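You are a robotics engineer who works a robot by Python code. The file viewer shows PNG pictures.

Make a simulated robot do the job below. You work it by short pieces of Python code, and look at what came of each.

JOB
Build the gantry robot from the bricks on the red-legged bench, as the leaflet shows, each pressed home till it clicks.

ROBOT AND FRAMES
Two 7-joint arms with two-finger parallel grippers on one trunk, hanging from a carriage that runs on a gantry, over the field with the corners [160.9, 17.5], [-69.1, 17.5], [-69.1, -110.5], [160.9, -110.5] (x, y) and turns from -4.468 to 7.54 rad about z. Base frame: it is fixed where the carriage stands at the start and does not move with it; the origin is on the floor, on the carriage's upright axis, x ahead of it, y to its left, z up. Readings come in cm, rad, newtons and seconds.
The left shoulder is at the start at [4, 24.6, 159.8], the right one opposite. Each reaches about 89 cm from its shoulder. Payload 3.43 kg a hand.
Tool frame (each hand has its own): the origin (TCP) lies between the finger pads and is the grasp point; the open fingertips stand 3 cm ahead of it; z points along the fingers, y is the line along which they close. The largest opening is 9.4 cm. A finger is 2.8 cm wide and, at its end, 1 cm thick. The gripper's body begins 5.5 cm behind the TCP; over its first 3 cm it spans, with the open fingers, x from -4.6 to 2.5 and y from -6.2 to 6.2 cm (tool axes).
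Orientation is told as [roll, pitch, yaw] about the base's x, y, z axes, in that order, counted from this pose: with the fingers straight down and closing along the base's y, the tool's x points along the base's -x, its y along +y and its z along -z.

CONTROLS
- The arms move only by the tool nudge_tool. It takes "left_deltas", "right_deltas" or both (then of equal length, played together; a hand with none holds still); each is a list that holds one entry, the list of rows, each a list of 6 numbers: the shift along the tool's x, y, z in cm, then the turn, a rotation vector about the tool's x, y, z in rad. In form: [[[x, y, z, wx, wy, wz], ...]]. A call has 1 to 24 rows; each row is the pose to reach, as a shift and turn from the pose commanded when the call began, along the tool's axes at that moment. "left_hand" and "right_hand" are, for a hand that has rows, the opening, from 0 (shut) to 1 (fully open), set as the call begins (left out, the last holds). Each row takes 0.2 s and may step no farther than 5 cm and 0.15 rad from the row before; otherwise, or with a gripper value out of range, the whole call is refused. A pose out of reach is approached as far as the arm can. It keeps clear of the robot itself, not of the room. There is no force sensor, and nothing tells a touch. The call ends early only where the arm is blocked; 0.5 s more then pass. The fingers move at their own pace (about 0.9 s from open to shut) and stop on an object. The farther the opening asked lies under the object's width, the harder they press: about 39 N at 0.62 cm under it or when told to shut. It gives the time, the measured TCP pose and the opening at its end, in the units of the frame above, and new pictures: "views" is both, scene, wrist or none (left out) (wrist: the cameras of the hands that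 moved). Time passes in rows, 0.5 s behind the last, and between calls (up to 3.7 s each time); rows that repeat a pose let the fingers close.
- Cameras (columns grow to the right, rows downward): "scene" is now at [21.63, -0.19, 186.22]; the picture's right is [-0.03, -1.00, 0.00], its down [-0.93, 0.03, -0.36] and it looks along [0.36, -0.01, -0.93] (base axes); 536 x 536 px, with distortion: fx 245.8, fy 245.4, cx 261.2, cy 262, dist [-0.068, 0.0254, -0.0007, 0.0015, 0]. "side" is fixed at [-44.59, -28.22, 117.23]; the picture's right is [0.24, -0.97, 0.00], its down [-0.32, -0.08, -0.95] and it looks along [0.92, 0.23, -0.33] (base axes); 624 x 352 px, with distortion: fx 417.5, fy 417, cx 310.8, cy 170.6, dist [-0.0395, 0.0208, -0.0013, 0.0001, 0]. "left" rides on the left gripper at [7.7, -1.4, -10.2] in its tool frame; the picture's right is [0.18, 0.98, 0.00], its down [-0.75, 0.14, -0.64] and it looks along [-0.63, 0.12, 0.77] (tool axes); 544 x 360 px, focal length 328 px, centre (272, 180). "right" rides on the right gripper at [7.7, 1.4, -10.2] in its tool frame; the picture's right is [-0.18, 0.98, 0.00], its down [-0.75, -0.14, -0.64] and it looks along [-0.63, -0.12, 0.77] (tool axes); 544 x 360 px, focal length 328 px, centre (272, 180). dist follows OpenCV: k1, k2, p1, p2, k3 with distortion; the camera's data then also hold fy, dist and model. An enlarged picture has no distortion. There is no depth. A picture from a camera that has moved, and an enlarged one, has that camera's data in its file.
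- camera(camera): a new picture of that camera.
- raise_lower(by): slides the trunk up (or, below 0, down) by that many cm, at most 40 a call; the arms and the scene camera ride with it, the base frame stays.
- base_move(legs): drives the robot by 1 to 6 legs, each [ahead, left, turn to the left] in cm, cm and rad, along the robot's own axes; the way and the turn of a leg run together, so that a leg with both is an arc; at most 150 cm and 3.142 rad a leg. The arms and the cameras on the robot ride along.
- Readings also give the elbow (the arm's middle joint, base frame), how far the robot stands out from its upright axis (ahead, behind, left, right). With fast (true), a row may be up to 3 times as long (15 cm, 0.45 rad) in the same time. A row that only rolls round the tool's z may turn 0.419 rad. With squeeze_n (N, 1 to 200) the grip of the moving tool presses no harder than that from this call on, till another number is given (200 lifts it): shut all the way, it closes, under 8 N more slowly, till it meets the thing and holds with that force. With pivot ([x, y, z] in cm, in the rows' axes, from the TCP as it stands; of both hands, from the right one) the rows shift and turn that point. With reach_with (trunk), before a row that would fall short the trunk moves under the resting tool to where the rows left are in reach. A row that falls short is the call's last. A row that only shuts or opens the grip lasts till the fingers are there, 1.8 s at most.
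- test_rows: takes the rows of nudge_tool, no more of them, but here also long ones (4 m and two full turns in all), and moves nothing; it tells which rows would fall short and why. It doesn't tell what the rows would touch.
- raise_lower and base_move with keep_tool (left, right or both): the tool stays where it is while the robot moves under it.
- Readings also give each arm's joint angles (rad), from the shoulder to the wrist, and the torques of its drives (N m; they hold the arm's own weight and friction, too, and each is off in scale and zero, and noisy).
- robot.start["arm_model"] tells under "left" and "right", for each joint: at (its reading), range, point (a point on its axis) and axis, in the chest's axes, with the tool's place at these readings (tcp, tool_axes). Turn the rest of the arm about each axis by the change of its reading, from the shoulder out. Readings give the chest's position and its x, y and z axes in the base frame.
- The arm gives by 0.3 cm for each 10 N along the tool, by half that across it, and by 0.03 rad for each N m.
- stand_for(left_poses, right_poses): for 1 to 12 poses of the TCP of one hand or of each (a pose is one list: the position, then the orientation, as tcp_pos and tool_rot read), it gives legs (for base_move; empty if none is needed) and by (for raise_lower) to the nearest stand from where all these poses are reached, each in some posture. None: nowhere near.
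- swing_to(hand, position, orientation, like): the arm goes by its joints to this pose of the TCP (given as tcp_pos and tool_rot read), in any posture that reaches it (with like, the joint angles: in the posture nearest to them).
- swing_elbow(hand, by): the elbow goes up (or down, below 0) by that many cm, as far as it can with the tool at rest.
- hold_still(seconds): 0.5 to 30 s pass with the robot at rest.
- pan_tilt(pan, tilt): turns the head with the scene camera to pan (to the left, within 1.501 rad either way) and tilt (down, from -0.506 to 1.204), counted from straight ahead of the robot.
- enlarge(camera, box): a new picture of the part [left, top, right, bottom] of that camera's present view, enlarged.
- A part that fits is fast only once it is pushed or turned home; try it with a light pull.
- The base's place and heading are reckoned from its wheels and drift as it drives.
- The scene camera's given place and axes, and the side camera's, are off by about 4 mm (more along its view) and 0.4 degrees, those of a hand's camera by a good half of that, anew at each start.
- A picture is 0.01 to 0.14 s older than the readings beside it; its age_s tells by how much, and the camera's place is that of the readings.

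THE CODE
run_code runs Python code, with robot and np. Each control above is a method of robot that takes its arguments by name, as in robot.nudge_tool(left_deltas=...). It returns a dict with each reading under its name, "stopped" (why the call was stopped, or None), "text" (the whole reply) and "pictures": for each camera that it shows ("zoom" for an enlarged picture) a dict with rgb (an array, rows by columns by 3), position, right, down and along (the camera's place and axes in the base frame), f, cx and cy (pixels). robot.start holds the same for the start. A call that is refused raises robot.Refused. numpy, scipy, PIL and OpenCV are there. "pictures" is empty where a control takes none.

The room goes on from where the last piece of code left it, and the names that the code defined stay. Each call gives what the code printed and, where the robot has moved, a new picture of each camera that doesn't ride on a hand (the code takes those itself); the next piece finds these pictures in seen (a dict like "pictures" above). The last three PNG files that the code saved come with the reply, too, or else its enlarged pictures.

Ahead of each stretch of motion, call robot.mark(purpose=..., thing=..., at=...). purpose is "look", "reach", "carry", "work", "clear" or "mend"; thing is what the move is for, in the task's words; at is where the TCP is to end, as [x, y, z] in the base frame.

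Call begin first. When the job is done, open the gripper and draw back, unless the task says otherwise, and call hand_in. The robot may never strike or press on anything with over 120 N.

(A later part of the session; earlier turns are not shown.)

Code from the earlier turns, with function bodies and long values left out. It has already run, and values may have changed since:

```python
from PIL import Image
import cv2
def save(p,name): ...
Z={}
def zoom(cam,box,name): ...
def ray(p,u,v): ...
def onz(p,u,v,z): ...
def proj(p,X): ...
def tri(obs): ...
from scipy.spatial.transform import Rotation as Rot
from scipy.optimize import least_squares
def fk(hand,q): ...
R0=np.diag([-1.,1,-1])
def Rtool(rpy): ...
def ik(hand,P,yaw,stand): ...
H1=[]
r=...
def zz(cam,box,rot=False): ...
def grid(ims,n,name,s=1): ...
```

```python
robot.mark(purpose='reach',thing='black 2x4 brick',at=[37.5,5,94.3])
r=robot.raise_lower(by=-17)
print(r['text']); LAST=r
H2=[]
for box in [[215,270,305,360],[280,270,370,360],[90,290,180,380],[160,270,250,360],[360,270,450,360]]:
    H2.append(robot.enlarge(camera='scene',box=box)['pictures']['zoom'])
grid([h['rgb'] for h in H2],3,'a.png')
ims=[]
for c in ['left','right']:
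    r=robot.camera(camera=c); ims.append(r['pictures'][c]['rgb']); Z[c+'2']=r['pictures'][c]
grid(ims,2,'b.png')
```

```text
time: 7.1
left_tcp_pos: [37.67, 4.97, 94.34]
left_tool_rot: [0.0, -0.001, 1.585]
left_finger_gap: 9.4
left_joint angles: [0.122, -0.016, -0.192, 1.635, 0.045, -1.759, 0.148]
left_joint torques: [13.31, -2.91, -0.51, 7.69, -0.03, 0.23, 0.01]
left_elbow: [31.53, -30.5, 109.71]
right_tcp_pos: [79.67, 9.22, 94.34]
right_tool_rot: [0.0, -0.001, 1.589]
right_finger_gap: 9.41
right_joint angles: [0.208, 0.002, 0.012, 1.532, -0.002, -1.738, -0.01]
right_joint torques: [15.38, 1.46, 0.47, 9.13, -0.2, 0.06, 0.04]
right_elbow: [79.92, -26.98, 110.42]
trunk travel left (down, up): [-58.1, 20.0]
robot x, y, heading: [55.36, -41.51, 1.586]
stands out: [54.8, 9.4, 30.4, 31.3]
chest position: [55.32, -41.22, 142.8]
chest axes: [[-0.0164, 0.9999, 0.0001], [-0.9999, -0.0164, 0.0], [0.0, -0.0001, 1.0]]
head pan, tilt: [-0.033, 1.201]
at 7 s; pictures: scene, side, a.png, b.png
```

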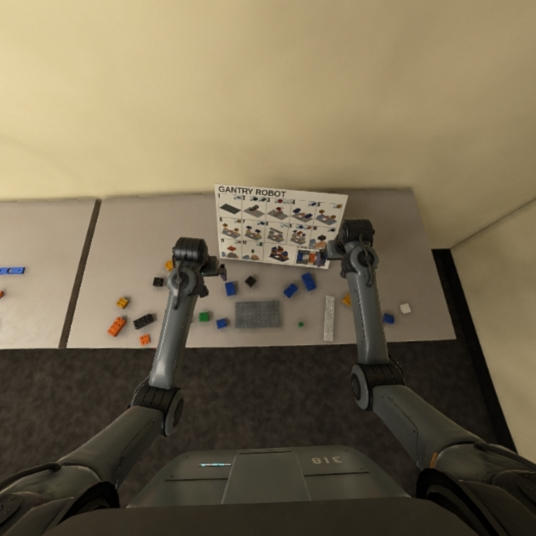

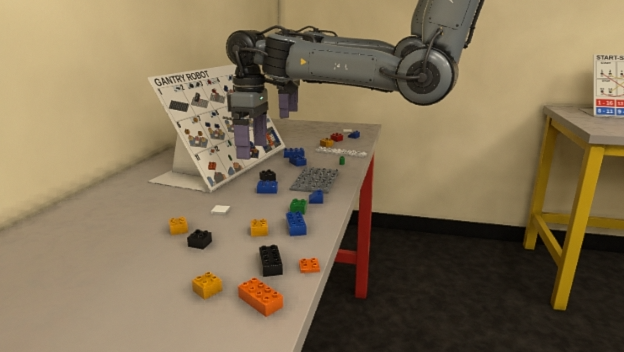

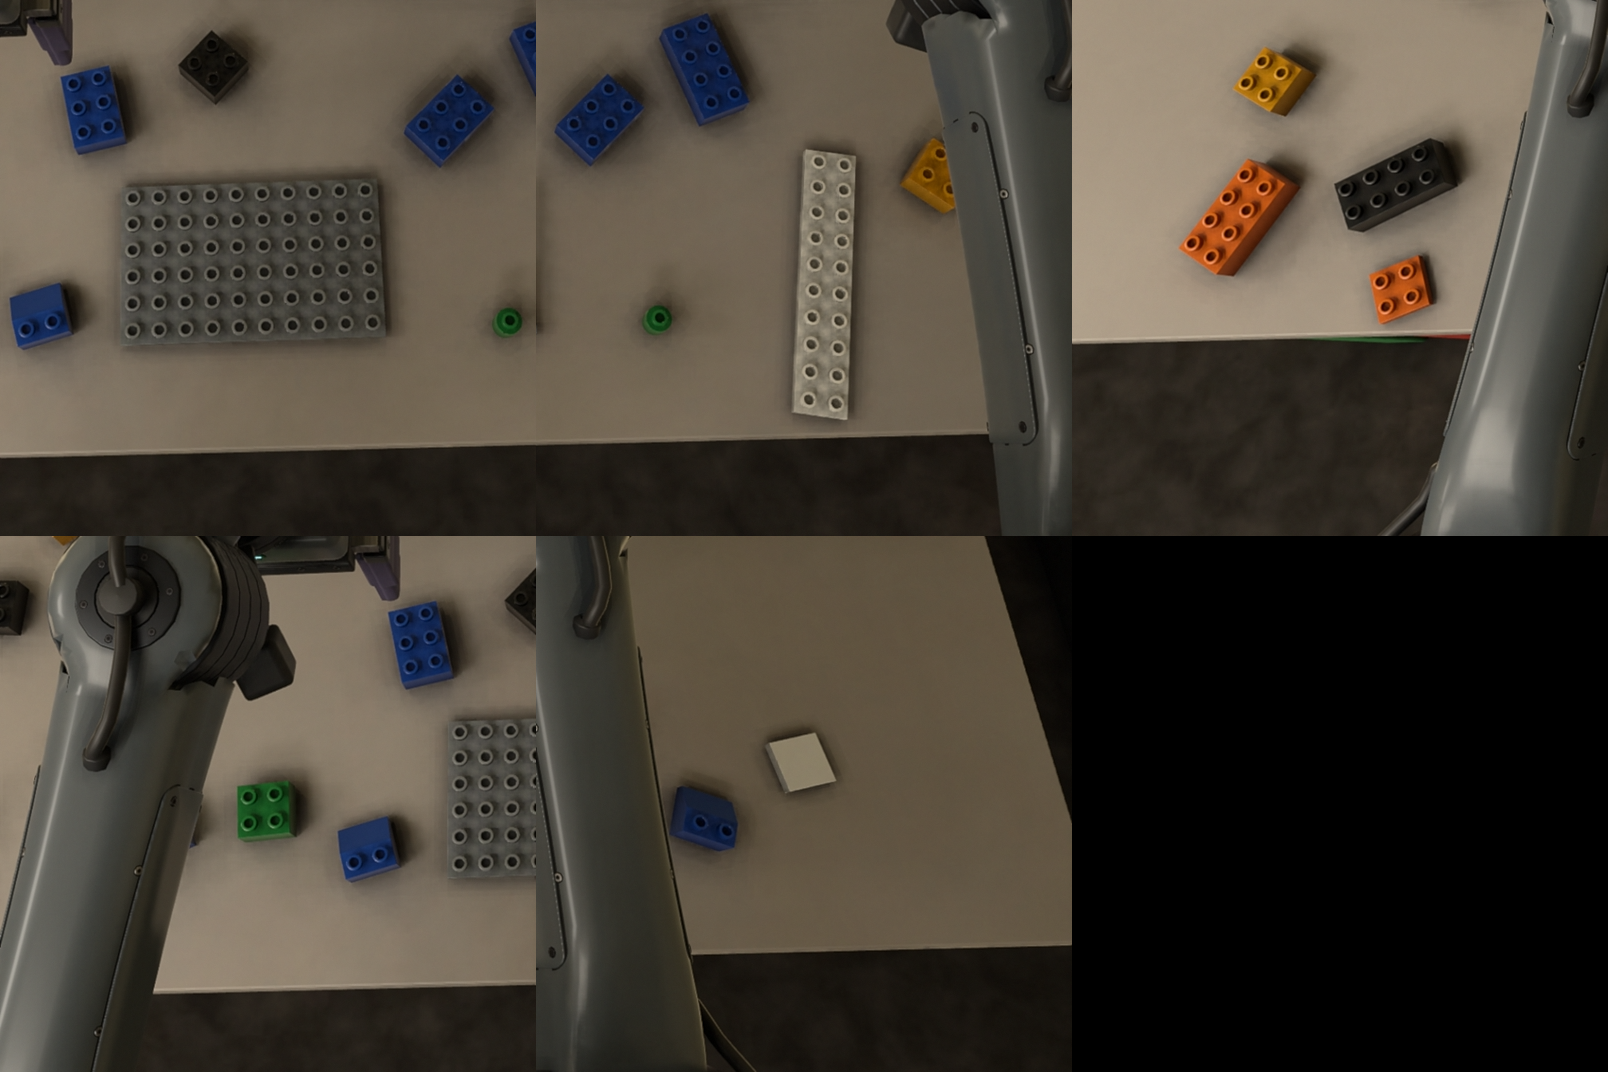

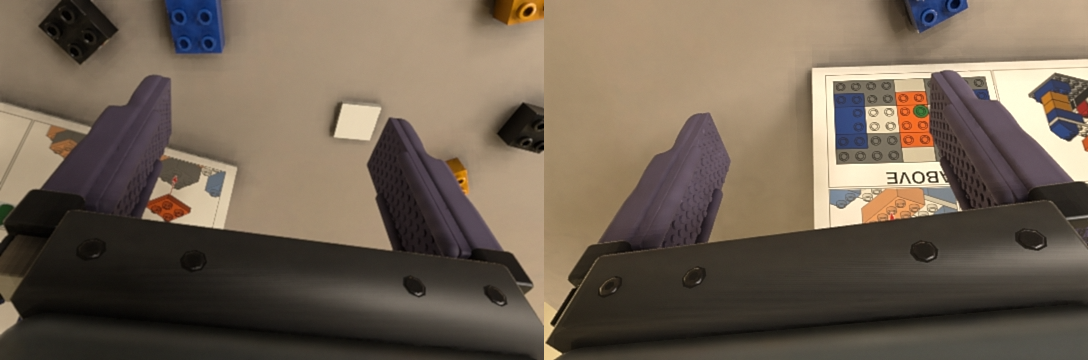

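```python
lib=r'''
from scipy.ndimage import map_coordinates, gaussian_filter
G=dict(P=1.6,gap=0.02,ro=0.48,ri=0.32,sh=0.40)
BH=1.92;PH=0.64
def T_(R,t):
    T=np.eye(4);T[:3,:3]=R;T[:3,3]=t;return T
def Rz(a): return Rot.from_euler('z',a).as_matrix()
def Txyz(x,y,z,a=0): return T_(Rz(a),[x,y,z])
def dT(v): return T_(Rot.from_rotvec(v[3:6]).as_matrix(),v[:3])
inv=np.linalg.inv
def ap(T,X): return X@T[:3,:3].T+T[:3,3]
def camT(p):
    R=np.array([p['right'],p['down'],p['along']],float).T
    U,_,V=np.linalg.svd(R);return T_(U@V,p['position'])
def spec(kind,nx,ny,h): return dict(kind=kind,nx=nx,ny=ny,h=h)
def studs(s):
    if s['kind']=='tile': return np.zeros((0,2))
    xs=(np.arange(s['nx'])-(s['nx']-1)/2)*G['P'];ys=(np.arange(s['ny'])-(s['ny']-1)/2)*G['P']
    if s['kind']=='slope': xs=xs[:1]   # slope falls toward +x
    return np.array([(x,y) for x in xs for y in ys])
def edges(s,step=0.2):
    a=(s['nx']*G['P']-G['gap'])/2;b=(s['ny']*G['P']-G['gap'])/2;h=s['h'];Ps=[];Ts=[];Ks=[]
    def seg(p,q,k):
        p=np.array(p,float);q=np.array(q,float);L=np.linalg.norm(q-p);n=max(2,int(L/step))
        for t in np.linspace(min(.12/L,.3),1-min(.12/L,.3),n): Ps.append(p+t*(q-p));Ts.append((q-p)/L);Ks.append(k)
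    def circ(c,r,z,k,n=14):
        for t in np.arange(n)*2*np.pi/n+0.1:
            Ps.append([c[0]+r*np.cos(t),c[1]+r*np.sin(t),z]);Ts.append([-np.sin(t),np.cos(t),0]);Ks.append(k)
    if s['kind']=='round':
        circ((0,0),a,h,0,30);circ((0,0),a,0,1,30)
    elif s['kind']=='slope':
        l=G.get('lip',0.35)
        for y in (-b,b):
            seg((-a,y,h),(0,y,h),0);seg((0,y,h),(a,y,l),0);seg((-a,y,0),(a,y,0),1);seg((-a,y,0),(-a,y,h),2)
        seg((-a,-b,h),(-a,b,h),0);seg((0,-b,h),(0,b,h),0);seg((a,-b,l),(a,b,l),0);seg((a,-b,0),(a,b,0),1);seg((-a,-b,0),(-a,b,0),1)
    else:
        C=[(-a,-b),(a,-b),(a,b),(-a,b)]
        for i in range(4):
            seg((*C[i],h),(*C[(i+1)%4],h),0);seg((*C[i],0),(*C[(i+1)%4],0),1);seg((*C[i],0),(*C[i],h),2)
    for c in studs(s):
        circ(c,G['ro'],h+G['sh'],3);circ(c,G['ri'],h+G['sh'],4)
    return np.array(Ps),np.array(Ts),np.array(Ks)
def hitbox(o,D,lo,hi,extra=None):
    with np.errstate(all='ignore'):
        t1=(lo-o)/D;t2=(hi-o)/D
    tn=np.minimum(t1,t2).max(1);tf=np.maximum(t1,t2).min(1)
    if extra is not None:
        n,c=extra;den=D@n;t=(c-o@n)/den
        tn=np.where(den<0,np.maximum(tn,t),tn);tf=np.where(den>0,np.minimum(tf,t),tf)
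    return (tn<tf)&(tn<1)&(tf>0)
def hitcyl(o,D,c,r,z0,z1):
    oc=o[:2]-c;A=(D[:,:2]**2).sum(1);B=D[:,:2]@oc;C=oc@oc-r*r;d=B*B-A*C;ok=d>0;sq=np.sqrt(np.maximum(d,0))
    ta=(-B-sq)/A;tb=(-B+sq)/A;t1=(z0-o[2])/D[:,2];t2=(z1-o[2])/D[:,2]
    tn=np.maximum(ta,np.minimum(t1,t2));tf=np.minimum(tb,np.maximum(t1,t2))
    return ok&(tn<tf)&(tn<1)&(tf>0)
def occluded(X,cam,objs):
    occ=np.zeros(len(X),bool);e=0.012
    for s,T in objs:
        Ti=inv(T);o=ap(Ti,cam);D=ap(Ti,X)-o
        if s['kind']=='box': occ|=hitbox(o,D,np.array(s['lo']),np.array(s['hi']));continue
        a=(s['nx']*G['P']-G['gap'])/2;b=(s['ny']*G['P']-G['gap'])/2;h=s['h']
        if s['kind']=='round': occ|=hitcyl(o,D,np.zeros(2),a-e,e,h-e)
        else:
            ex=None
            if s['kind']=='slope':
                n=np.array([h-G.get('lip',.35),0,a]);n=n/np.linalg.norm(n);ex=(n,n[2]*h-e)
            occ|=hitbox(o,D,np.array([-a+e,-b+e,e]),np.array([a-e,b-e,h-e]),ex)
        for c in studs(s): occ|=hitcyl(o,D,c,G['ro']+0.0,h,h+G['sh']-e)
    return occ
def pj(p,Tc,X):
    c=ap(inv(Tc),X);return c[:,:2]/c[:,2:]*p['f']+[p['cx']+PO,p['cy']+PO]
PO=-0.5
def prep(p):
    if 'sm' not in p:
        im=p['rgb'].astype(np.float32);p['sm']=gaussian_filter(np.sqrt(im+8)*16,(0.9,0.9,0))
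    return p['sm']
def search(p,uv,n,rng,thr=1.2):
    sm=prep(p);ts=np.arange(-rng-1,rng+1.01,0.5);tg=np.stack([-n[:,1],n[:,0]],1);pr=0
    for w in (-1.5,0,1.5):
        Q=uv[:,None]+ts[None,:,None]*n[:,None]+w*tg[:,None]
        pr=pr+np.stack([map_coordinates(sm[...,c],[Q[...,1],Q[...,0]],order=1,mode='nearest') for c in range(3)],-1)/3
    g=np.linalg.norm(pr[:,2:]-pr[:,:-2],axis=-1)/np.sqrt(3);t=ts[1:-1]
    pk=np.zeros_like(g,bool);pk[:,1:-1]=(g[:,1:-1]>=g[:,2:])&(g[:,1:-1]>g[:,:-2])
    sc_=np.where(pk,g*np.exp(-0.5*(t/(0.8*rng))**2),0);k=sc_.argmax(1).clip(1,len(t)-2);i=np.arange(len(uv))
    a,b,c=g[i,k-1],g[i,k],g[i,k+1];off=t[k]+0.5*np.clip(0.5*(a-c)/(a-2*b+c-1e-9),-1,1)
    return off,np.where((sc_.max(1)>0)&(b>thr),b,0)
def sample(p,Tc,parts,T,occ,kinds=None):
    X=[];D=[];K=[]
    for s,Tl in parts:
        P_,T2,K_=edges(s);X.append(ap(Tl,P_));D.append(T2@Tl[:3,:3].T);K.append(K_)
    X=np.vstack(X);D=np.vstack(D);K=np.concatenate(K);W=ap(T,X);uv=pj(p,Tc,W);h,w=p['rgb'].shape[:2]
    ok=(uv[:,0]>4)&(uv[:,0]<w-5)&(uv[:,1]>4)&(uv[:,1]<h-5)
    if kinds is not None: ok&=np.isin(K,kinds)
    X,D,K,W=X[ok],D[ok],K[ok],W[ok]
    if len(X):
        ok=~occluded(W,Tc[:3,3],[(s,T@Tl) for s,Tl in parts]+occ);X,D,K=X[ok],D[ok],K[ok]
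    return X,D,K
def match(p,Tc,T,X,D,rng):
    W=ap(T,X);uv=pj(p,Tc,W);t=pj(p,Tc,W+0.01*D@T[:3,:3].T)-uv;t/=np.linalg.norm(t,axis=1)[:,None]+1e-12
    n=np.stack([-t[:,1],t[:,0]],1);sc_=p['f']/np.linalg.norm(W-Tc[:3,3],axis=1).mean()
    off,g=search(p,uv,n,max(2,round(rng*sc_)));return uv+off[:,None]*n,n,g,sc_
def fit(views,parts,T,dof=(0,1,5),occ=[],rngs=(0.3,0.2,0.12,0.08,0.06,0.05),kinds=None,prior=None):
    dof=list(dof);T0=T.copy()
    for it,rng in enumerate(rngs):
        if it in(0,2,4): S=[sample(p,Tc,parts,T,occ,kinds) for p,Tc in views]
        M=[]
        for (p,Tc),(X,D,K) in zip(views,S):
            if len(X)<3: continue
            q,n,g,s_=match(p,Tc,T,X,D,rng);ok=g>0;M.append((p,Tc,X[ok],q[ok],n[ok],np.sqrt(np.minimum(g[ok],8)/8),s_,K[ok]))
        def f(v,raw=False):
            d=np.zeros(6);d[dof]=v;Tn=T@dT(d)
            r=np.concatenate([((pj(p,Tc,ap(Tn,X))-q)*n).sum(1)*(1 if raw else w)/s_ for p,Tc,X,q,n,w,s_,K in M])
            return r
        s=least_squares(f,np.zeros(len(dof)),loss='cauchy',f_scale=max(0.01,rng/5));r=f(s.x,True)
        d=np.zeros(6);d[dof]=s.x;T=T@dT(d)
    tot=sum(len(x[0]) for x in S)
    return T,dict(n=len(r),tot=tot,med=round(float(np.median(abs(r))),4),inl=round(float((abs(r)<0.025).sum()/tot),2))
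def coarse(views,parts,T,occ=[],span=0.6,st=0.06,angs=(0,),axes=(0,1)):
    best=(-1,T)
    pre=[]
    for p,Tc in views:
        X,D,K=sample(p,Tc,parts,T,occ)
        if len(X)<3: continue
        if len(X)>500: i=np.random.RandomState(0).choice(len(X),500,False);X,D=X[i],D[i]
        s_=p['f']/np.linalg.norm(T[:3,3]-Tc[:3,3]);sg=max(0.5,0.35*st*s_)
        sm=gaussian_filter(prep(p),(sg,sg,0));gy,gx=np.gradient(sm,axis=(0,1));pre.append((p,Tc,X,D,gx*sg*2,gy*sg*2))
    g=np.arange(-span,span+1e-6,st)
    for a in angs:
        for u in g:
            for v in g:
                d=np.zeros(6);d[axes[0]]=u;d[axes[1]]=v;d[5]=a;Tn=T@dT(d);tot=0
                for p,Tc,X,D,gx,gy in pre:
                    W=ap(Tn,X);uv=pj(p,Tc,W);t=pj(p,Tc,W+0.01*D@Tn[:3,:3].T)-uv;t/=np.linalg.norm(t,axis=1)[:,None]+1e-12
                    i=np.clip(np.rint(uv[:,1]).astype(int),0,gx.shape[0]-1);j=np.clip(np.rint(uv[:,0]).astype(int),0,gx.shape[1]-1)
                    e=np.linalg.norm(-gx[i,j]*t[:,1:]+gy[i,j]*t[:,:1],axis=1);tot+=np.sqrt(np.minimum(e,40)).sum()
                if tot>best[0]: best=(tot,Tn)
    return best[1]
def overlay(p,Tc,items,occ=[],s=2,gain=1.0):
    im=np.clip(p['rgb']*float(gain),0,255).astype(np.uint8);im=cv2.resize(im,None,fx=s,fy=s,interpolation=cv2.INTER_CUBIC)
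    for k,(parts,T) in enumerate(items):
        oc=occ+[(s_,T2@Tl) for j,(pp,T2) in enumerate(items) if j!=k for s_,Tl in pp]
        X,D,K=sample(p,Tc,parts,T,oc)
        if len(X)==0: continue
        for u,v in (pj(p,Tc,ap(T,X))+0.5)*s-0.5:
            cv2.circle(im,(int(round(u*8)),int(round(v*8))),8,[(0,255,0),(255,0,255),(0,255,255)][k%3],-1,cv2.LINE_AA,3)
    return im
def show(T):
    return np.r_[T[:3,3],Rot.from_matrix(T[:3,:3]).as_euler('xyz')].round(3)
I4=np.eye(4)
'''
open('lib.py','w').write(lib);exec(lib)
np.set_printoptions(suppress=True,linewidth=150)
print({k:v for k,v in LAST.items() if k not in('text','pictures')})
BASE=spec('brick',10,6,PH)
p=H2[0];c=[onz(p,u,v,81.0) for u,v in [(131,330),(372,323),(365,190),(132,198)]];print(np.array(c))
print(np.linalg.norm(c[1]-c[0]),np.linalg.norm(c[2]-c[1]))
T=Txyz(*np.mean(c,0)[:2],80,np.arctan2(*(c[1]-c[0])[[1,0]]))
T,info=fit([(p,camT(p))],[(BASE,I4)],T,dof=(0,1,2,5),rngs=(.15,.12,.1,.1,.08,.08));print(show(T),info)
Image.fromarray(overlay(p,camT(p),[([(BASE,I4)],T)],s=3)[450:1100,300:1250]).save('a.png');TB0=T
```

```text
{'stopped': None, 'time': 7.1, 'left_tcp_pos': [37.67, 4.97, 94.34], 'left_tool_rot': [0.0, -0.001, 1.585], 'left_finger_gap': 9.4, 'left_joint angles': [0.122, -0.016, -0.192, 1.635, 0.045, -1.759, 0.148], 'left_joint torques': [13.31, -2.91, -0.51, 7.69, -0.03, 0.23, 0.01], 'left_elbow': [31.53, -30.5, 109.71], 'right_tcp_pos': [79.67, 9.22, 94.34], 'right_tool_rot': [0.0, -0.001, 1.589], 'right_finger_gap': 9.41, 'right_joint angles': [0.208, 0.002, 0.012, 1.532, -0.002, -1.738, -0.01], 'right_joint torques': [15.38, 1.46, 0.47, 9.13, -0.2, 0.06, 0.04], 'right_elbow': [79.92, -26.98, 110.42], 'trunk travel left (down, up)': [-58.1, 20.0], 'robot x, y, heading': [55.36, -41.51, 1.586],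 'stands out': [54.8, 9.4, 30.4, 31.3], 'chest position': [55.32, -41.22, 142.8], 'chest axes': [[-0.0164, 0.9999, 0.0001], [-0.9999, -0.0164, 0.0], [0.0, -0.0001, 1.0]], 'head pan, tilt': [-0.033, 1.201]}
[[46.72824139 -9.43914769 81.        ]
 [61.14272344 -9.28484835 81.        ]
 [61.0460125  -1.25468324 81.        ]
 [46.64094742 -1.49931528 81.        ]]
14.41530786682467 8.03074746033111
[53.925 -5.345 79.711  0.     0.     0.017] {'n': 2003, 'tot': 2019, 'med': 0.037, 'inl': 0.38}
at 7 s; pictures: a.png
```

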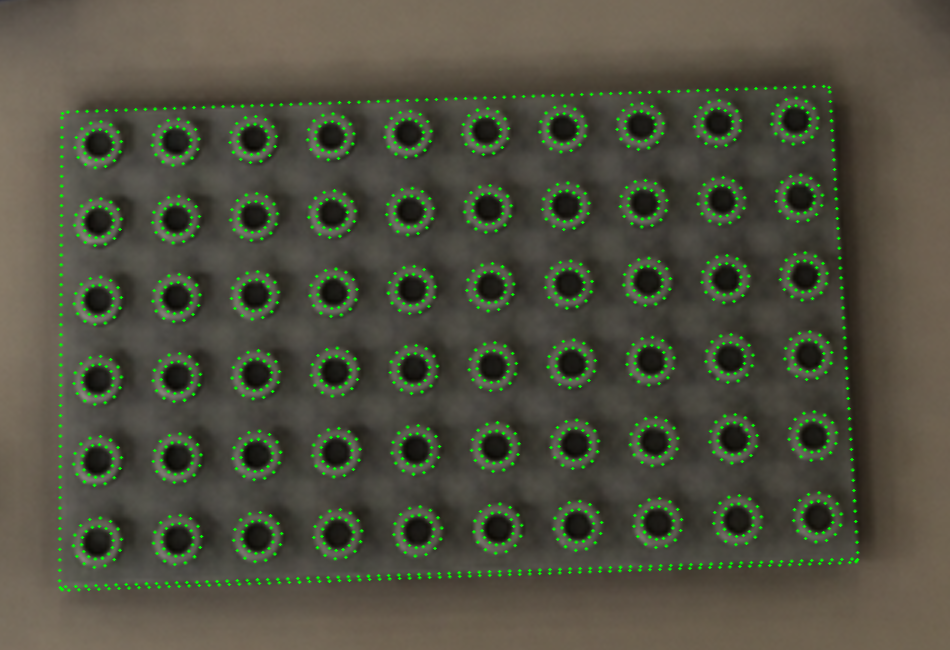

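```python
def zoomat(cam,X,size,Tc=None):
    base=robot.camera(camera=cam)['pictures'][cam] if Tc is None else None
    if Tc is None: u,v=proj(base,X)[0]; H,W=base['rgb'].shape[:2]
    else:
        c=ap(inv(Tc),np.array(X,float));u,v=c[:2]/c[2]*327.6+[272,180];H,W=360,544
    w=size;h=size*H/W
    l=np.clip(u-w/2,0,W-w);t=np.clip(v-h/2,0,H-h)
    return robot.enlarge(camera=cam,box=[int(l),int(t),int(l+w),int(t+h)])['pictures']['zoom']
B22=spec('brick',2,2,BH);B23=spec('brick',3,2,BH);B24=spec('brick',4,2,BH);TILE=spec('tile',2,2,PH);P22=spec('brick',2,2,PH);P210=spec('brick',10,2,PH);SLOPE=spec('slope',2,2,BH);RND=spec('round',1,1,BH)
def init_from(p,a,b,z,zt=80):
    A=onz(p,*a,z);B=onz(p,*b,z);m=(A+B)/2;return Txyz(m[0],m[1],zt,np.arctan2(*(B-A)[[1,0]]))
pl=Z['left2']
ims=[]
for nm,s,T in [('k1',B22,Txyz(*onz(pl,73,26,82)[:2],80,0.75)),('b23a',B23,Txyz(*onz(pl,195,13,82)[:2],80,1.7)),('tile1',TILE,Txyz(*onz(pl,357,123,80.6)[:2],80,0.1))]:
    p=zoomat('left',T[:3,3]+[0,0,1],130);Z['L2'+nm]=p;V=[(p,camT(p))]
    T=coarse(V,[(s,I4)],T,span=0.6,st=0.1,angs=np.arange(-.2,.21,.05))
    T,info=fit(V,[(s,I4)],T,dof=(0,1,2,5));print(nm,show(T),info)
    ims.append(overlay(p,camT(p),[([(s,I4)],T)],s=1.5,gain=1.5))
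grid(ims,2,'a.png')
```

```text
k1 [50.757  6.115 79.744  0.     0.     0.814] {'n': 206, 'tot': 211, 'med': 0.0086, 'inl': 0.66}
b23a [43.032  3.496 79.785  0.     0.     1.79 ] {'n': 178, 'tot': 182, 'med': 0.015, 'inl': 0.68}
tile1 [29.368  9.403 79.86   0.     0.     0.098] {'n': 96, 'tot': 99, 'med': 0.0041, 'inl': 0.96}
at 7 s; pictures: a.png
```

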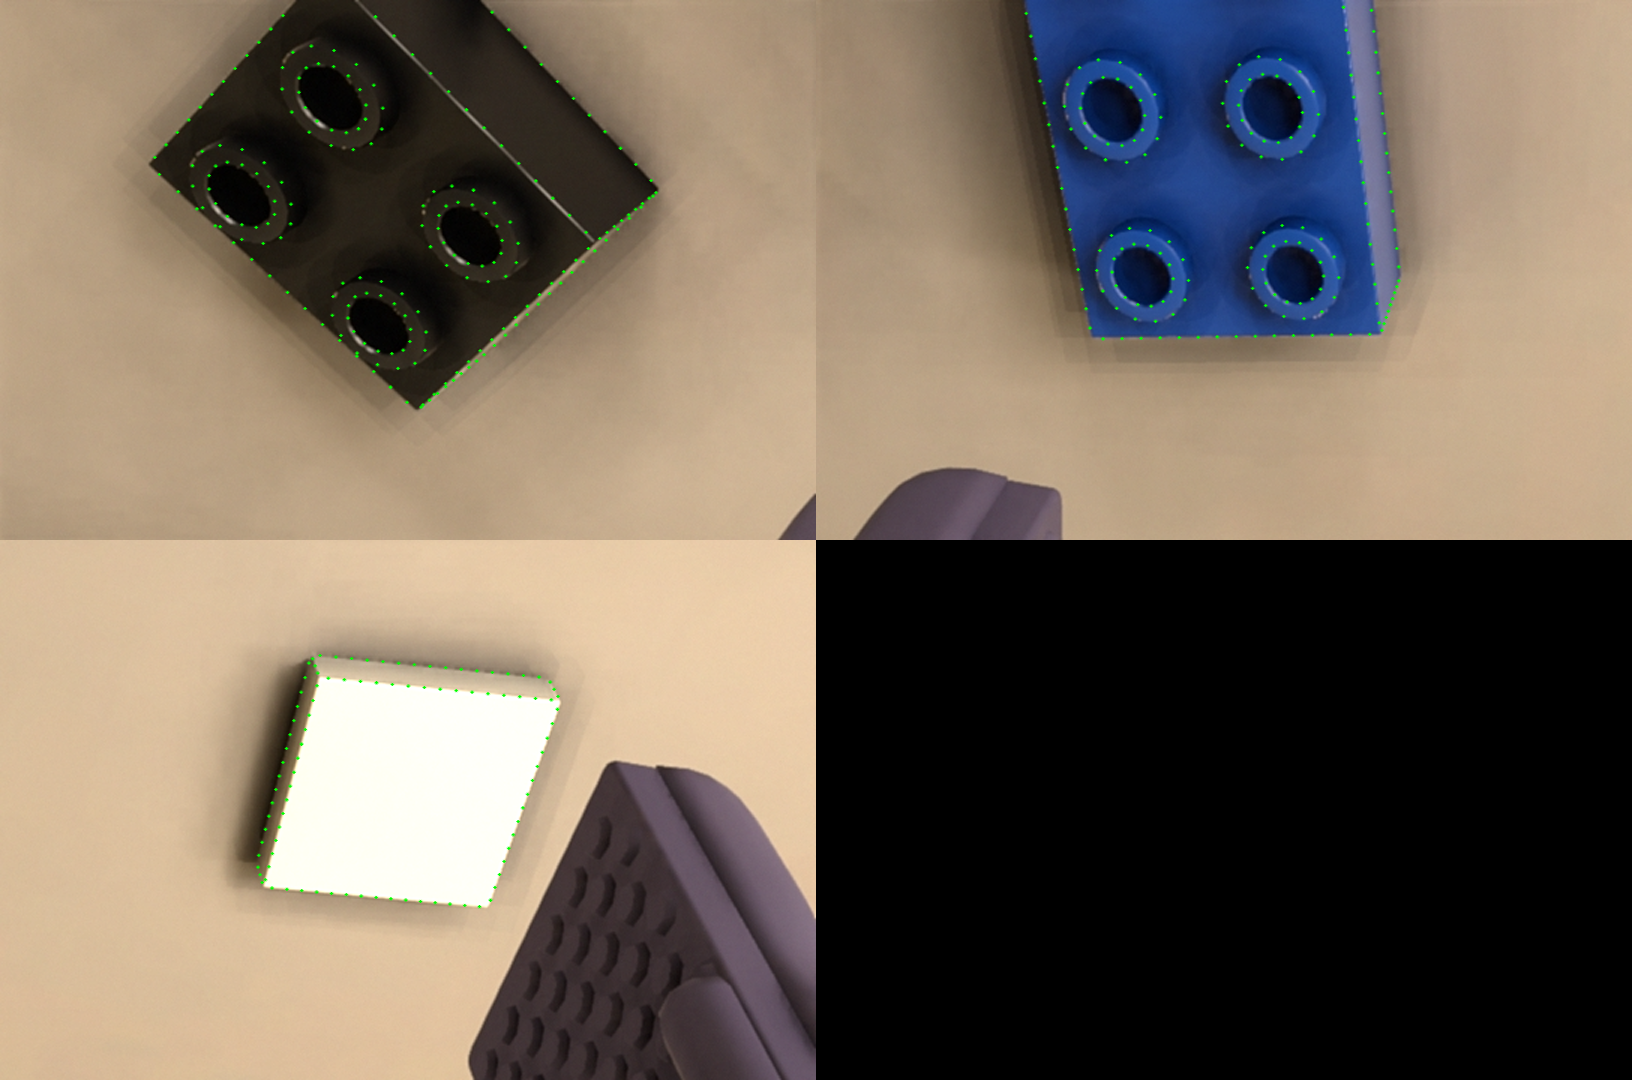

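```python
Ts={'k1':(B22,Txyz(50.757,6.115,79.744,0.814)),'b23a':(B23,Txyz(43.032,3.496,79.785,1.79))}
def score():
    o=[]
    for nm,(s,T) in Ts.items():
        p=Z['L2'+nm];T2,info=fit([(p,camT(p))],[(s,I4)],T,dof=(0,1,2,5),rngs=(.1,.08,.06,.05));o.append((info['med'],info['inl'],round(T2[2,3],3)))
    return o
G.update(sh=0.45,ri=0.30,ro=0.47)
for k,vals in [('sh',[.40,.43,.45,.46,.48,.5]),('ri',[.28,.29,.3,.31,.32]),('ro',[.45,.46,.47,.48,.49]),('gap',[0,.02,.04,.06])]:
    old=G[k]
    for v in vals:
        G[k]=v;print(k,v,score())
    G[k]=old
```

```text
sh 0.4 [(0.0105, 0.77, np.float64(79.78)), (0.0102, 0.95, np.float64(79.912))]
sh 0.43 [(0.0077, 0.87, np.float64(79.762)), (0.0087, 0.92, np.float64(79.911))]
sh 0.45 [(0.0068, 0.84, np.float64(79.752)), (0.0087, 0.93, np.float64(79.911))]
sh 0.46 [(0.0076, 0.82, np.float64(79.75)), (0.009, 0.93, np.float64(79.912))]
sh 0.48 [(0.0106, 0.76, np.float64(79.741)), (0.0092, 0.91, np.float64(79.909))]
sh 0.5 [(0.0157, 0.69, np.float64(79.744)), (0.0094, 0.9, np.float64(79.906))]
ri 0.28 [(0.0068, 0.84, np.float64(79.753)), (0.0075, 0.87, np.float64(79.96))]
ri 0.29 [(0.0066, 0.89, np.float64(79.758)), (0.0067, 0.93, np.float64(79.944))]
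ri 0.3 [(0.0068, 0.84, np.float64(79.752)), (0.0087, 0.93, np.float64(79.911))]
ri 0.31 [(0.0071, 0.78, np.float64(79.743)), (0.01, 0.82, np.float64(79.909))]
ri 0.32 [(0.0079, 0.71, np.float64(79.742)), (0.0128, 0.7, np.float64(79.903))]
ro 0.45 [(0.0076, 0.79, np.float64(79.75)), (0.0126, 0.85, np.float64(79.952))]
ro 0.46 [(0.0065, 0.82, np.float64(79.755)), (0.009, 0.91, np.float64(79.941))]
ro 0.47 [(0.0068, 0.84, np.float64(79.752)), (0.0087, 0.93, np.float64(79.911))]
ro 0.48 [(0.0074, 0.83, np.float64(79.749)), (0.0111, 0.91, np.float64(79.869))]
ro 0.49 [(0.008, 0.76, np.float64(79.747)), (0.0141, 0.8, np.float64(79.843))]
gap 0 [(0.0057, 0.84, np.float64(79.625)), (0.0095, 0.87, np.float64(79.83))]
gap 0.02 [(0.0068, 0.84, np.float64(79.752)), (0.0087, 0.93, np.float64(79.911))]
gap 0.04 [(0.0081, 0.86, np.float64(79.886)), (0.0089, 0.96, np.float64(79.985))]
gap 0.06 [(0.0082, 0.87, np.float64(80.022)), (0.0094, 0.98, np.float64(80.072))]
at 7 s; pictures: none, as the robot has not moved
```

```python
G.update(sh=0.45,ri=0.29,ro=0.465,gap=0.035)
ZT=79.9
# old (start) zooms: register to the new frame with the plate
def oldfit(p,s,a,b,z):
    T=init_from(p,a,b,z,ZT);V=[(p,camT(p))]
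    T=coarse(V,[(s,I4)],T,span=0.4,st=0.1,angs=np.arange(-.1,.11,.05))
    return fit(V,[(s,I4)],T,rngs=(.2,.15,.1,.1))
pb=Z['sb'];pc=Z['sc']
zb=ZT+BH+.45;zp=ZT+PH+.45
Tb_old,_=oldfit(pb,BASE,(419,445),(412,324),zp);print(show(Tb_old),_)
Tb_new,_=fit([(H2[0],camT(H2[0]))],[(BASE,I4)],Txyz(53.92,-5.35,ZT,0.017),rngs=(.15,.1,.1));print(show(Tb_new),_)
Cn=Tb_new@inv(Tb_old);print(show(Cn))
BR={}
old={'b24a':(pc,B24,(346,216),(325,174),zb),'y1':(pc,B22,(283,238),(277,225),zb),'y2':(pc,B22,(132,273),(142,264),zb),'k2':(pc,B22,(199,313),(199,298),zb),'k24':(pc,B24,(351,360),(332,316),zb),
'op':(pc,P22,(401,331),(396,317),zp),'y3':(pc,B22,(276,447),(283,433),zb),'o24':(pc,B24,(346,432),(386,455),zb),'tile1':(pc,TILE,(175,183),(173,153),ZT+PH),'green':(pc,B22,(316,129),(315,114),zb),
'red':(pb,B22,(378,91),(385,79),zb),'y4':(pb,B22,(364,140),(374,132),zb),'w10':(pb,P210,(364,186),(476,197),zp),'b24b':(pb,B24,(299,242),(334,229),zb),'b23b':(pb,B23,(335,277),(352,294),zb),'tile2':(pb,TILE,(391,24),(388,3),ZT+PH),
'k1':(pb,B22,(309,398),(319,408),zb),'b23a':(pb,B23,(324,468),(349,463),zb)}
SP={}
for n,(p,s,a,b,z) in old.items():
    T,info=oldfit(p,s,a,b,z);old[n]=(p,s,T);BR[n]=Cn@T;SP[n]=s;print(n,show(BR[n]),info)
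grid([overlay(q,camT(q),[([(s,I4)],T) for p,s,T in old.values() if p is q],s=2) for q in (pb,pc)],2,'a.png')
```

```text
[53.712 -6.831 79.9    0.     0.     0.015] {'n': 1999, 'tot': 2067, 'med': 0.0708, 'inl': 0.26}
[53.926 -5.376 79.9    0.     0.     0.016] {'n': 2000, 'tot': 2019, 'med': 0.0181, 'inl': 0.63}
[0.206 1.391 0.    0.    0.    0.001]
b24a [26.846 -7.779 79.9    0.     0.     0.429] {'n': 361, 'tot': 369, 'med': 0.0537, 'inl': 0.28}
y1 [23.333 -1.513 79.9    0.     0.     0.392] {'n': 199, 'tot': 213, 'med': 0.0605, 'inl': 0.3}
y2 [20.096 13.945 79.9    0.     0.    -0.896] {'n': 228, 'tot': 230, 'med': 0.0951, 'inl': 0.23}
k2 [16.282  7.248 79.9    0.     0.    -0.056] {'n': 230, 'tot': 230, 'med': 0.0594, 'inl': 0.28}
k24 [12.706 -7.587 79.9    0.     0.     0.46 ] {'n': 383, 'tot': 390, 'med': 0.0647, 'inl': 0.24}
op [ 13.703 -13.914  79.9     0.      0.      0.361] {'n': 211, 'tot': 211, 'med': 0.0544, 'inl': 0.27}
y3 [ 3.629 -0.765 79.9    0.     0.    -0.518] {'n': 219, 'tot': 229, 'med': 0.0681, 'inl': 0.21}
o24 [ 3.086 -9.416 79.9    0.     0.    -2.113] {'n': 381, 'tot': 389, 'med': 0.0566, 'inl': 0.32}
tile1 [30.42   9.971 79.9    0.     0.     0.111] {'n': 100, 'tot': 100, 'med': 0.0179, 'inl': 0.66}
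green [34.856 -6.162 79.9    0.     0.     0.086] {'n': 226, 'tot': 230, 'med': 0.0991, 'inl': 0.18}
red [95.319 -2.94  79.9    0.     0.    -0.583] {'n': 228, 'tot': 229, 'med': 0.0656, 'inl': 0.33}
y4 [87.374 -0.852 79.9    0.     0.    -0.634] {'n': 228, 'tot': 229, 'med': 0.0669, 'inl': 0.29}
w10 [79.773 -7.095 79.9    0.     0.    -1.723] {'n': 823, 'tot': 835, 'med': 0.1091, 'inl': 0.18}
b24b [73.292  6.311 79.9    0.     0.    -1.221] {'n': 387, 'tot': 389, 'med': 0.0638, 'inl': 0.29}
b23b [66.412  3.097 79.9    0.     0.    -2.392] {'n': 306, 'tot': 309, 'med': 0.0549, 'inl': 0.26}
tile2 [108.219  -4.581  79.9     0.      0.      0.172] {'n': 84, 'tot': 87, 'med': 0.032, 'inl': 0.43}
k1 [51.538  6.915 79.9    0.     0.    -2.343] {'n': 221, 'tot': 229, 'med': 0.0612, 'inl': 0.25}
b23a [43.973  4.208 79.9    0.     0.    -1.352] {'n': 301, 'tot': 310, 'med': 0.0442, 'inl': 0.35}
at 7 s; pictures: none, as the robot has not moved
```

View /workdir/runs/start0/a.png

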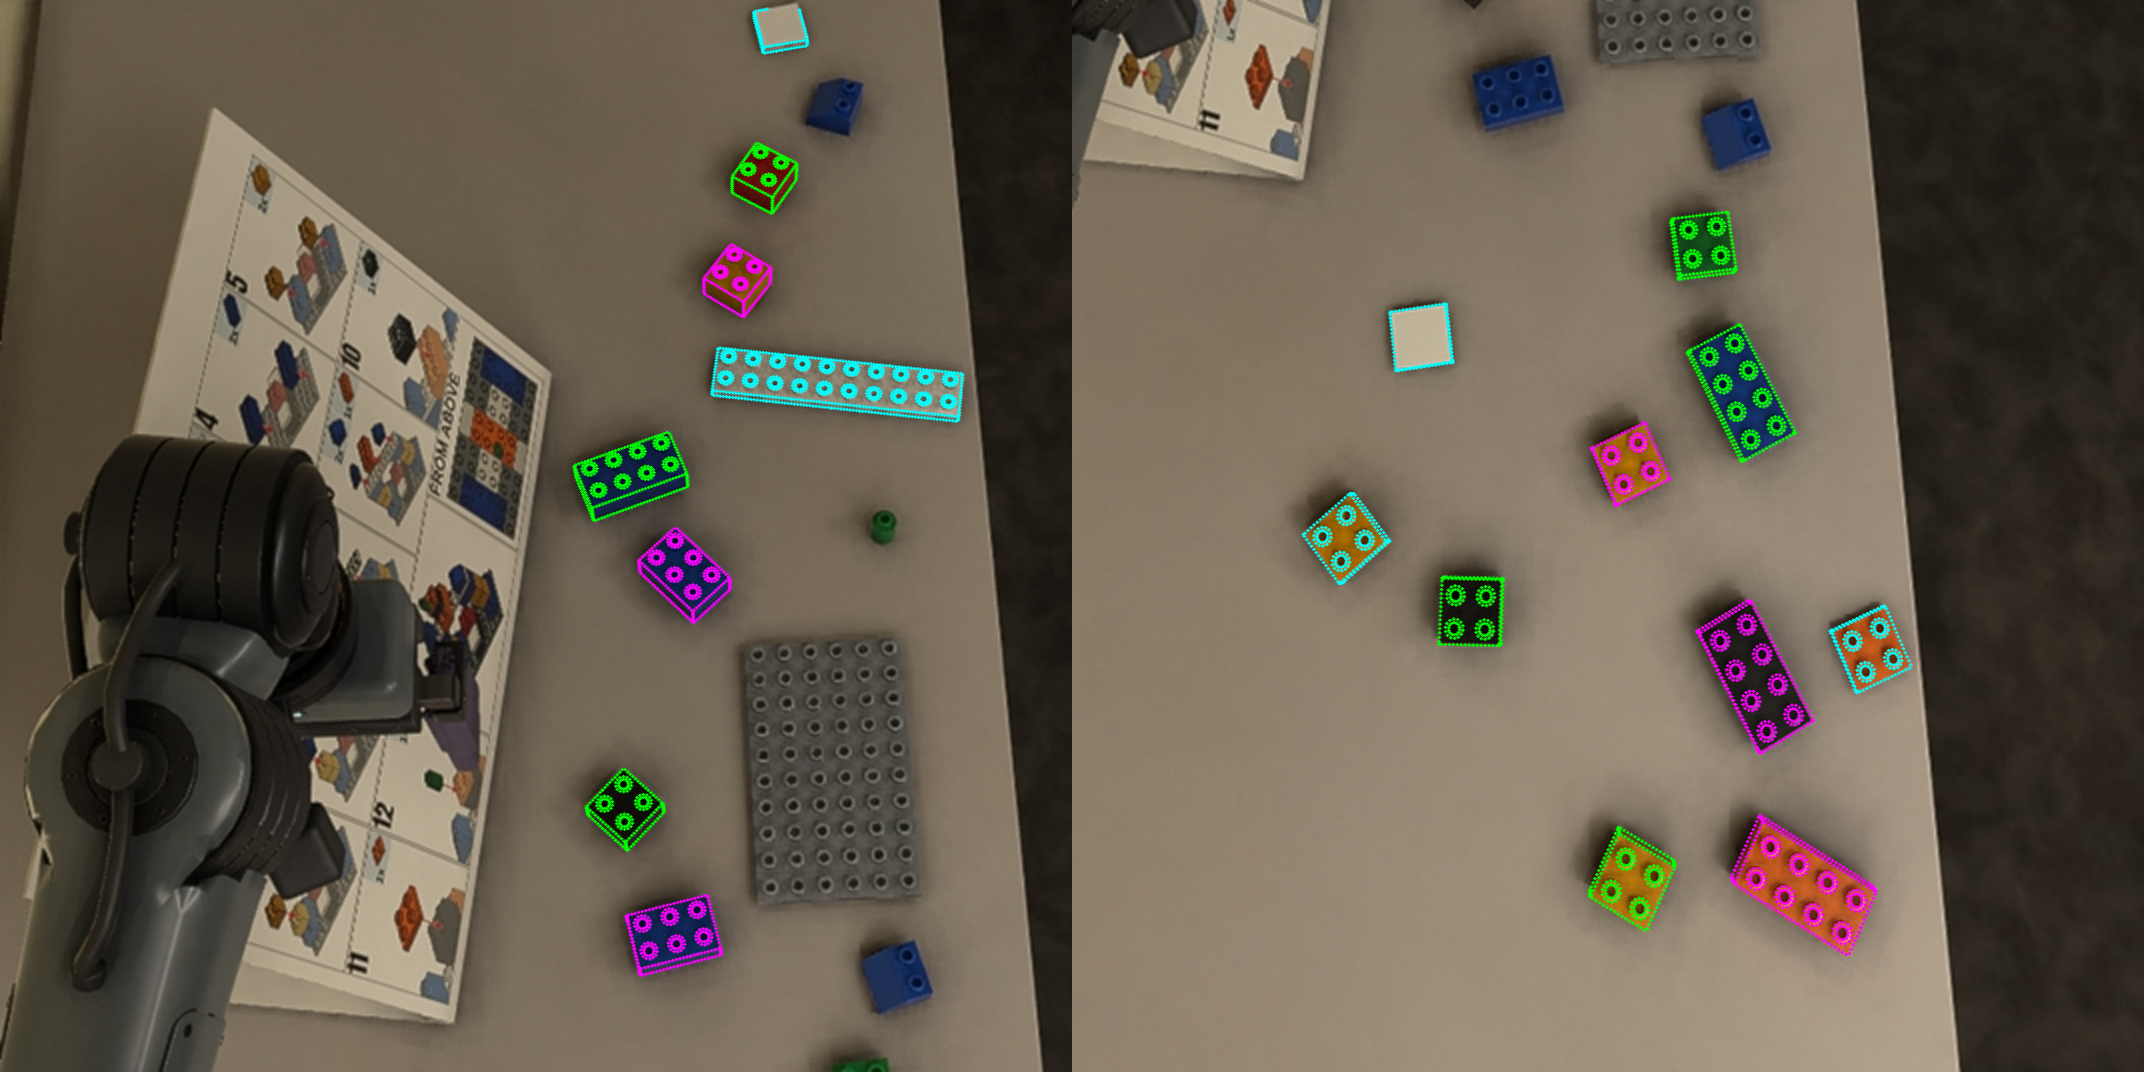

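```python
lib2=r'''
from scipy.spatial.transform import Slerp
from scipy.ndimage import gaussian_filter1d
def meas(r,h): return T_(Rtool(r[h+'_tool_rot']),r[h+'_tcp_pos'])
def pose(x,y,z,yaw): return T_(Rtool([0,0,yaw]),[x,y,z])
def yawof(T): return Rot.from_matrix(T[:3,:3]@R0).as_euler('xyz')[2]
def showt(T): return np.r_[T[:3,3],Rot.from_matrix(T[:3,:3]@R0).as_euler('xyz')].round(3)
def vec(T): return np.r_[T[:3,3],Rot.from_matrix(T[:3,:3]).as_rotvec()]
def path(T0,ways,v=4.2,w=0.135,n=None,rnd=1.2):
    W=[T0]+list(ways);L=[0]
    for a,b in zip(W[:-1],W[1:]):
        d=vec(inv(a)@b);L.append(L[-1]+max(np.linalg.norm(d[:3])/v,np.linalg.norm(d[3:])/w,1e-4))
    L=np.array(L);P=np.array([T[:3,3] for T in W]);sl=Slerp(L,Rot.from_matrix([T[:3,:3] for T in W]))
    s=np.linspace(0,L[-1],400);X=np.stack([np.interp(s,L,P[:,i]) for i in range(3)],1)
    sg=rnd/v/(s[1]-s[0])
    if len(W)>2 and rnd>0:
        Xe=np.vstack([2*X[0]-X[:0:-1],X,2*X[-1]-X[-2::-1]]);X=gaussian_filter1d(Xe,sg,axis=0)[399:799]
    if n is None: n=int(np.ceil(L[-1]+1.5))
    n=min(n,24)
    u=np.ones(n)
    if n>=4 and n>=L[-1]+1.0: u[0]=0.55;u[-1]=0.4
    if n>=6 and n>=L[-1]+1.5: u[-2]=0.8;u[-1]=0.3
    ss=np.minimum(np.cumsum(u)/u.sum()*L[-1],L[-1])
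    return [T_(sl(t).as_matrix(),[np.interp(t,s,X[:,i]) for i in range(3)]) for t in ss]
LOG=[]
def run(rows,hands=None,**kw):
    global LAST
    n=max(len(v) for v in rows.values());a={}
    for h,R in rows.items():
        R=list(R)+[R[-1]]*(n-len(R));a[h+'_deltas']=[[[float(x) for x in vec(inv(CMD[h])@T)] for T in R]]
        if hands and h in hands: a[h+'_hand']=float(hands[h])
    r=robot.nudge_tool(**a,**kw);LAST=r
    for h,R in rows.items():
        CMD[h]=R[-1].copy();M=meas(r,h)
        e=np.r_[M[:3,3]-CMD[h][:3,3],Rot.from_matrix(M[:3,:3]@CMD[h][:3,:3].T).as_rotvec()]
        LOG.append((h,CMD[h].copy(),M,r[h+'_joint torques'],r[h+'_joint angles']))
        print(h,'t',r['time'],'at',showt(M),'err',e.round(3),'gap',r[h+'_finger_gap'])
    std=set(['time','trunk travel left (down, up)','robot x, y, heading','stands out','chest position','chest axes','head pan, tilt'])
    ex=[l for l in r['text'].split('\n') if l.split(':')[0] not in std and not l.startswith(('left_','right_'))]
    if r['stopped'] or ex: print('!!',r['stopped'],ex)
    return r
def fingers(g,T=I4):
    return [(dict(kind='box',lo=[-1.5,g/2+.02,-6],hi=[1.5,g/2+1.5,3.1]),T),(dict(kind='box',lo=[-1.5,-g/2-1.5,-6],hi=[1.5,-g/2-.02,3.1]),T),
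            (dict(kind='box',lo=[-1.5,g/2+.02,-6],hi=[1.5,g/2+2.3,0.8]),T),(dict(kind='box',lo=[-1.5,-g/2-2.3,-6],hi=[1.5,-g/2-.02,0.8]),T),
            (dict(kind='box',lo=[-4.6,-8,-9],hi=[2.7,8,-5.3]),T)]
def zt(h,X,size):   # enlarged picture round a point given in the tool frame
    return zoomat(h,X,size,Tc=EX[h])
'''
open('lib2.py','w').write(lib2);exec(lib2)
EX={}
for h in ['left','right']:
    a=vec(inv(meas(robot.start,h))@camT(robot.start['pictures'][h]));b=vec(inv(meas(LAST,h))@camT(Z[h+'2']));print(a,b);EX[h]=dT((a+b)/2)
EX0={h:EX[h].copy() for h in EX}
CMD={h:pose(*LAST[h+'_tcp_pos'],1.587) for h in EX}
# correct head-camera positions with what the hand camera measured
A=np.array([BR[n][:2,3] for n in('k1','b23a','tile1')]);B=np.array([[50.757,6.115],[43.032,3.496],[29.368,9.403]])
Cc=Txyz(*B.mean(0),0,-0.008)@Txyz(*-A.mean(0),0)
for n in BR: BR[n]=Cc@BR[n]
TB=Cc@Tb_new;print(show(TB),show(BR['k24']))
x,y=BR['k24'][:2,3]
goal=pose(x,y,88,0.455)
rows=path(CMD['left'],[goal]);print(len(rows))
print(robot.test_rows(left_deltas=[[[float(x) for x in vec(inv(CMD['left'])@T)] for T in rows]])['text'])
robot.mark(purpose='reach',thing='black 2x4 brick',at=[x,y,83.65])
r=run({'left':rows},{'left':0.52})
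p0=robot.camera(camera='left')['pictures']['left']
p=zt('left',[0,0,7],260);Tt=meas(r,'left');V=[(p,Tt@EX['left'])];oc=fingers(r['left_finger_gap'],Tt)
T=coarse(V,[(B24,I4)],BR['k24'],oc,span=0.8,st=0.1,angs=(-.04,0,.04));T,info=fit(V,[(B24,I4)],T,dof=(0,1,2,5),occ=oc);print(show(T),info)
grid([cv2.resize(p0['rgb'],None,fx=1.8,fy=1.8),overlay(p,V[0][1],[([(B24,I4)],T)],oc,s=1.8,gain=1.4)],2,'a.png')
```

```text
[  7.73        -1.51007925 -10.07849496  -0.5792179   -0.4815348    1.32587758] [  7.81977699  -1.35892476 -10.31782493  -0.5794266   -0.47944954   1.32307712]
[  7.64169237   1.45236927 -10.23236343  -0.50670566  -0.60798514   1.67493911] [  7.66733531   1.29996835 -10.27767247  -0.50550537  -0.60870871   1.67924585]
[52.902 -6.164 79.9    0.     0.     0.008] [11.666 -8.045 79.9    0.     0.     0.452]
10
every row is in reach
left t 9.5 at [11.58  -8.03  88.09  -0.001 -0.002  0.452] err [-0.086  0.015  0.09  -0.    -0.002 -0.003] gap 4.91
!! None ["left joints allow a turn about the tool's z of: [2.443, -5.76]"]
[11.499 -7.567 79.925  0.     0.     0.442] {'n': 385, 'tot': 389, 'med': 0.0089, 'inl': 0.82}
at 9 s; pictures: scene, side, a.png
```

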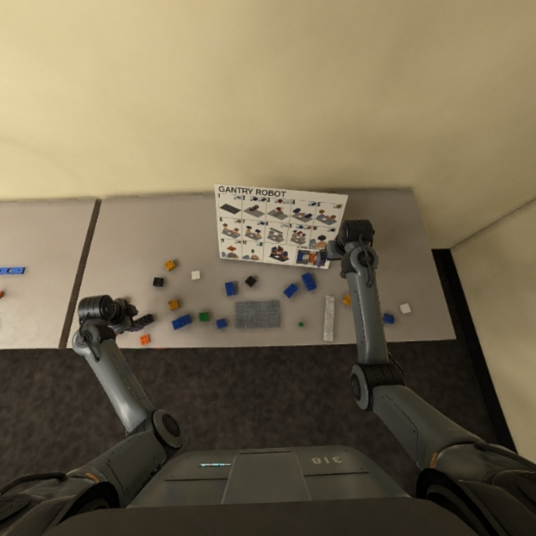

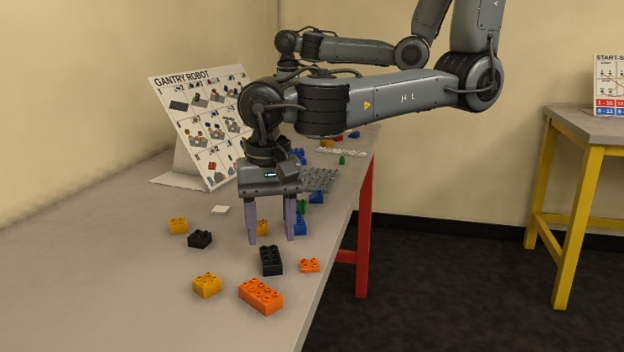

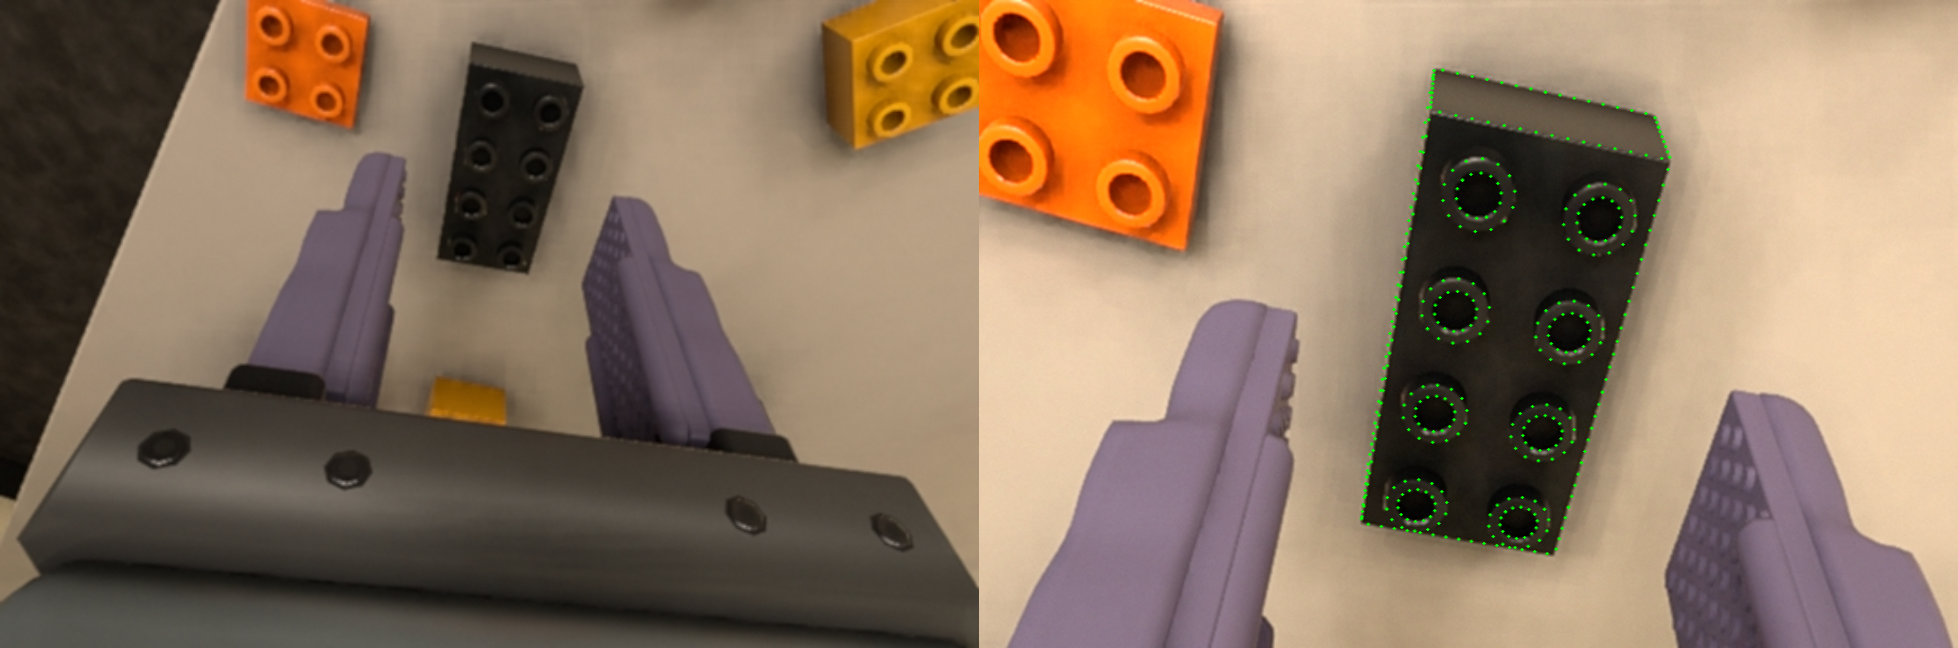

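```python
for h,sg in (('left',-1),('right',1)): EX[h][:3,3]=[7.7,1.4*sg,-10.2]
print('tool from camera pose',showt(camT(p0)@inv(EX['left'])),'cmd',showt(CMD['left']))
print('earlier',showt(camT(Z['left2'])@inv(EX['left'])),showt(camT(Z['left1'])@inv(EX['left'])),showt(camT(Z['left0'])@inv(EX['left'])))
print('earlier R',showt(camT(Z['right2'])@inv(EX['right'])),showt(camT(Z['right1'])@inv(EX['right'])),showt(camT(Z['right0'])@inv(EX['right'])))
def tray(h,p,u,v,z):
    d=EX[h][:3,:3]@np.array([(u+.5-p['cx'])/p['f'],(v+.5-p['cy'])/p['f'],1]);o=EX[h][:3,3];return o+d*(z-o[2])/d[2]
print(tray('left',p,(1297-979)/1.8,313/1.8,3),tray('left',p,(1732-979)/1.8,392/1.8,3))
for _ in range(3):
    q=robot.camera(camera='left')['pictures']['left'];print(q['position'],q['along'])
a=robot.enlarge(camera='side',box=[220,215,324,285])['pictures']['zoom'];Z['side1']=a
grid([a['rgb'],zt('left',[0.7,-2.45,2.5],90)['rgb'],zt('left',[0.7,2.45,2.5],90)['rgb']],3,'a.png')
```

```text
tool from camera pose [11.623 -8.021 88.147  0.    -0.005  0.451] cmd [11.666 -8.045 88.     0.     0.     0.455]
earlier [37.616  4.842 94.454  0.    -0.001  1.587] [ 37.666   5.012 111.242   0.001  -0.001   1.586] [ 46.557  16.776 111.262  -0.001  -0.     -0.002]
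earlier R [79.784  9.249 94.415  0.    -0.001  1.587] [ 79.738   9.203 111.362  -0.002  -0.001   1.587] [ 50.224 -25.103 111.325  -0.      0.001   0.001]
[ 1.49441737 -2.23835006  3.        ] [1.46096936 2.90547616 3.        ]
[  5.26 -12.66  98.31] [ 0.5186  0.3831 -0.7644]
[  5.26 -12.66  98.31] [ 0.5186  0.3831 -0.7644]
[  5.26 -12.66  98.31] [ 0.5186  0.3831 -0.7644]
at 9 s; pictures: a.png
```

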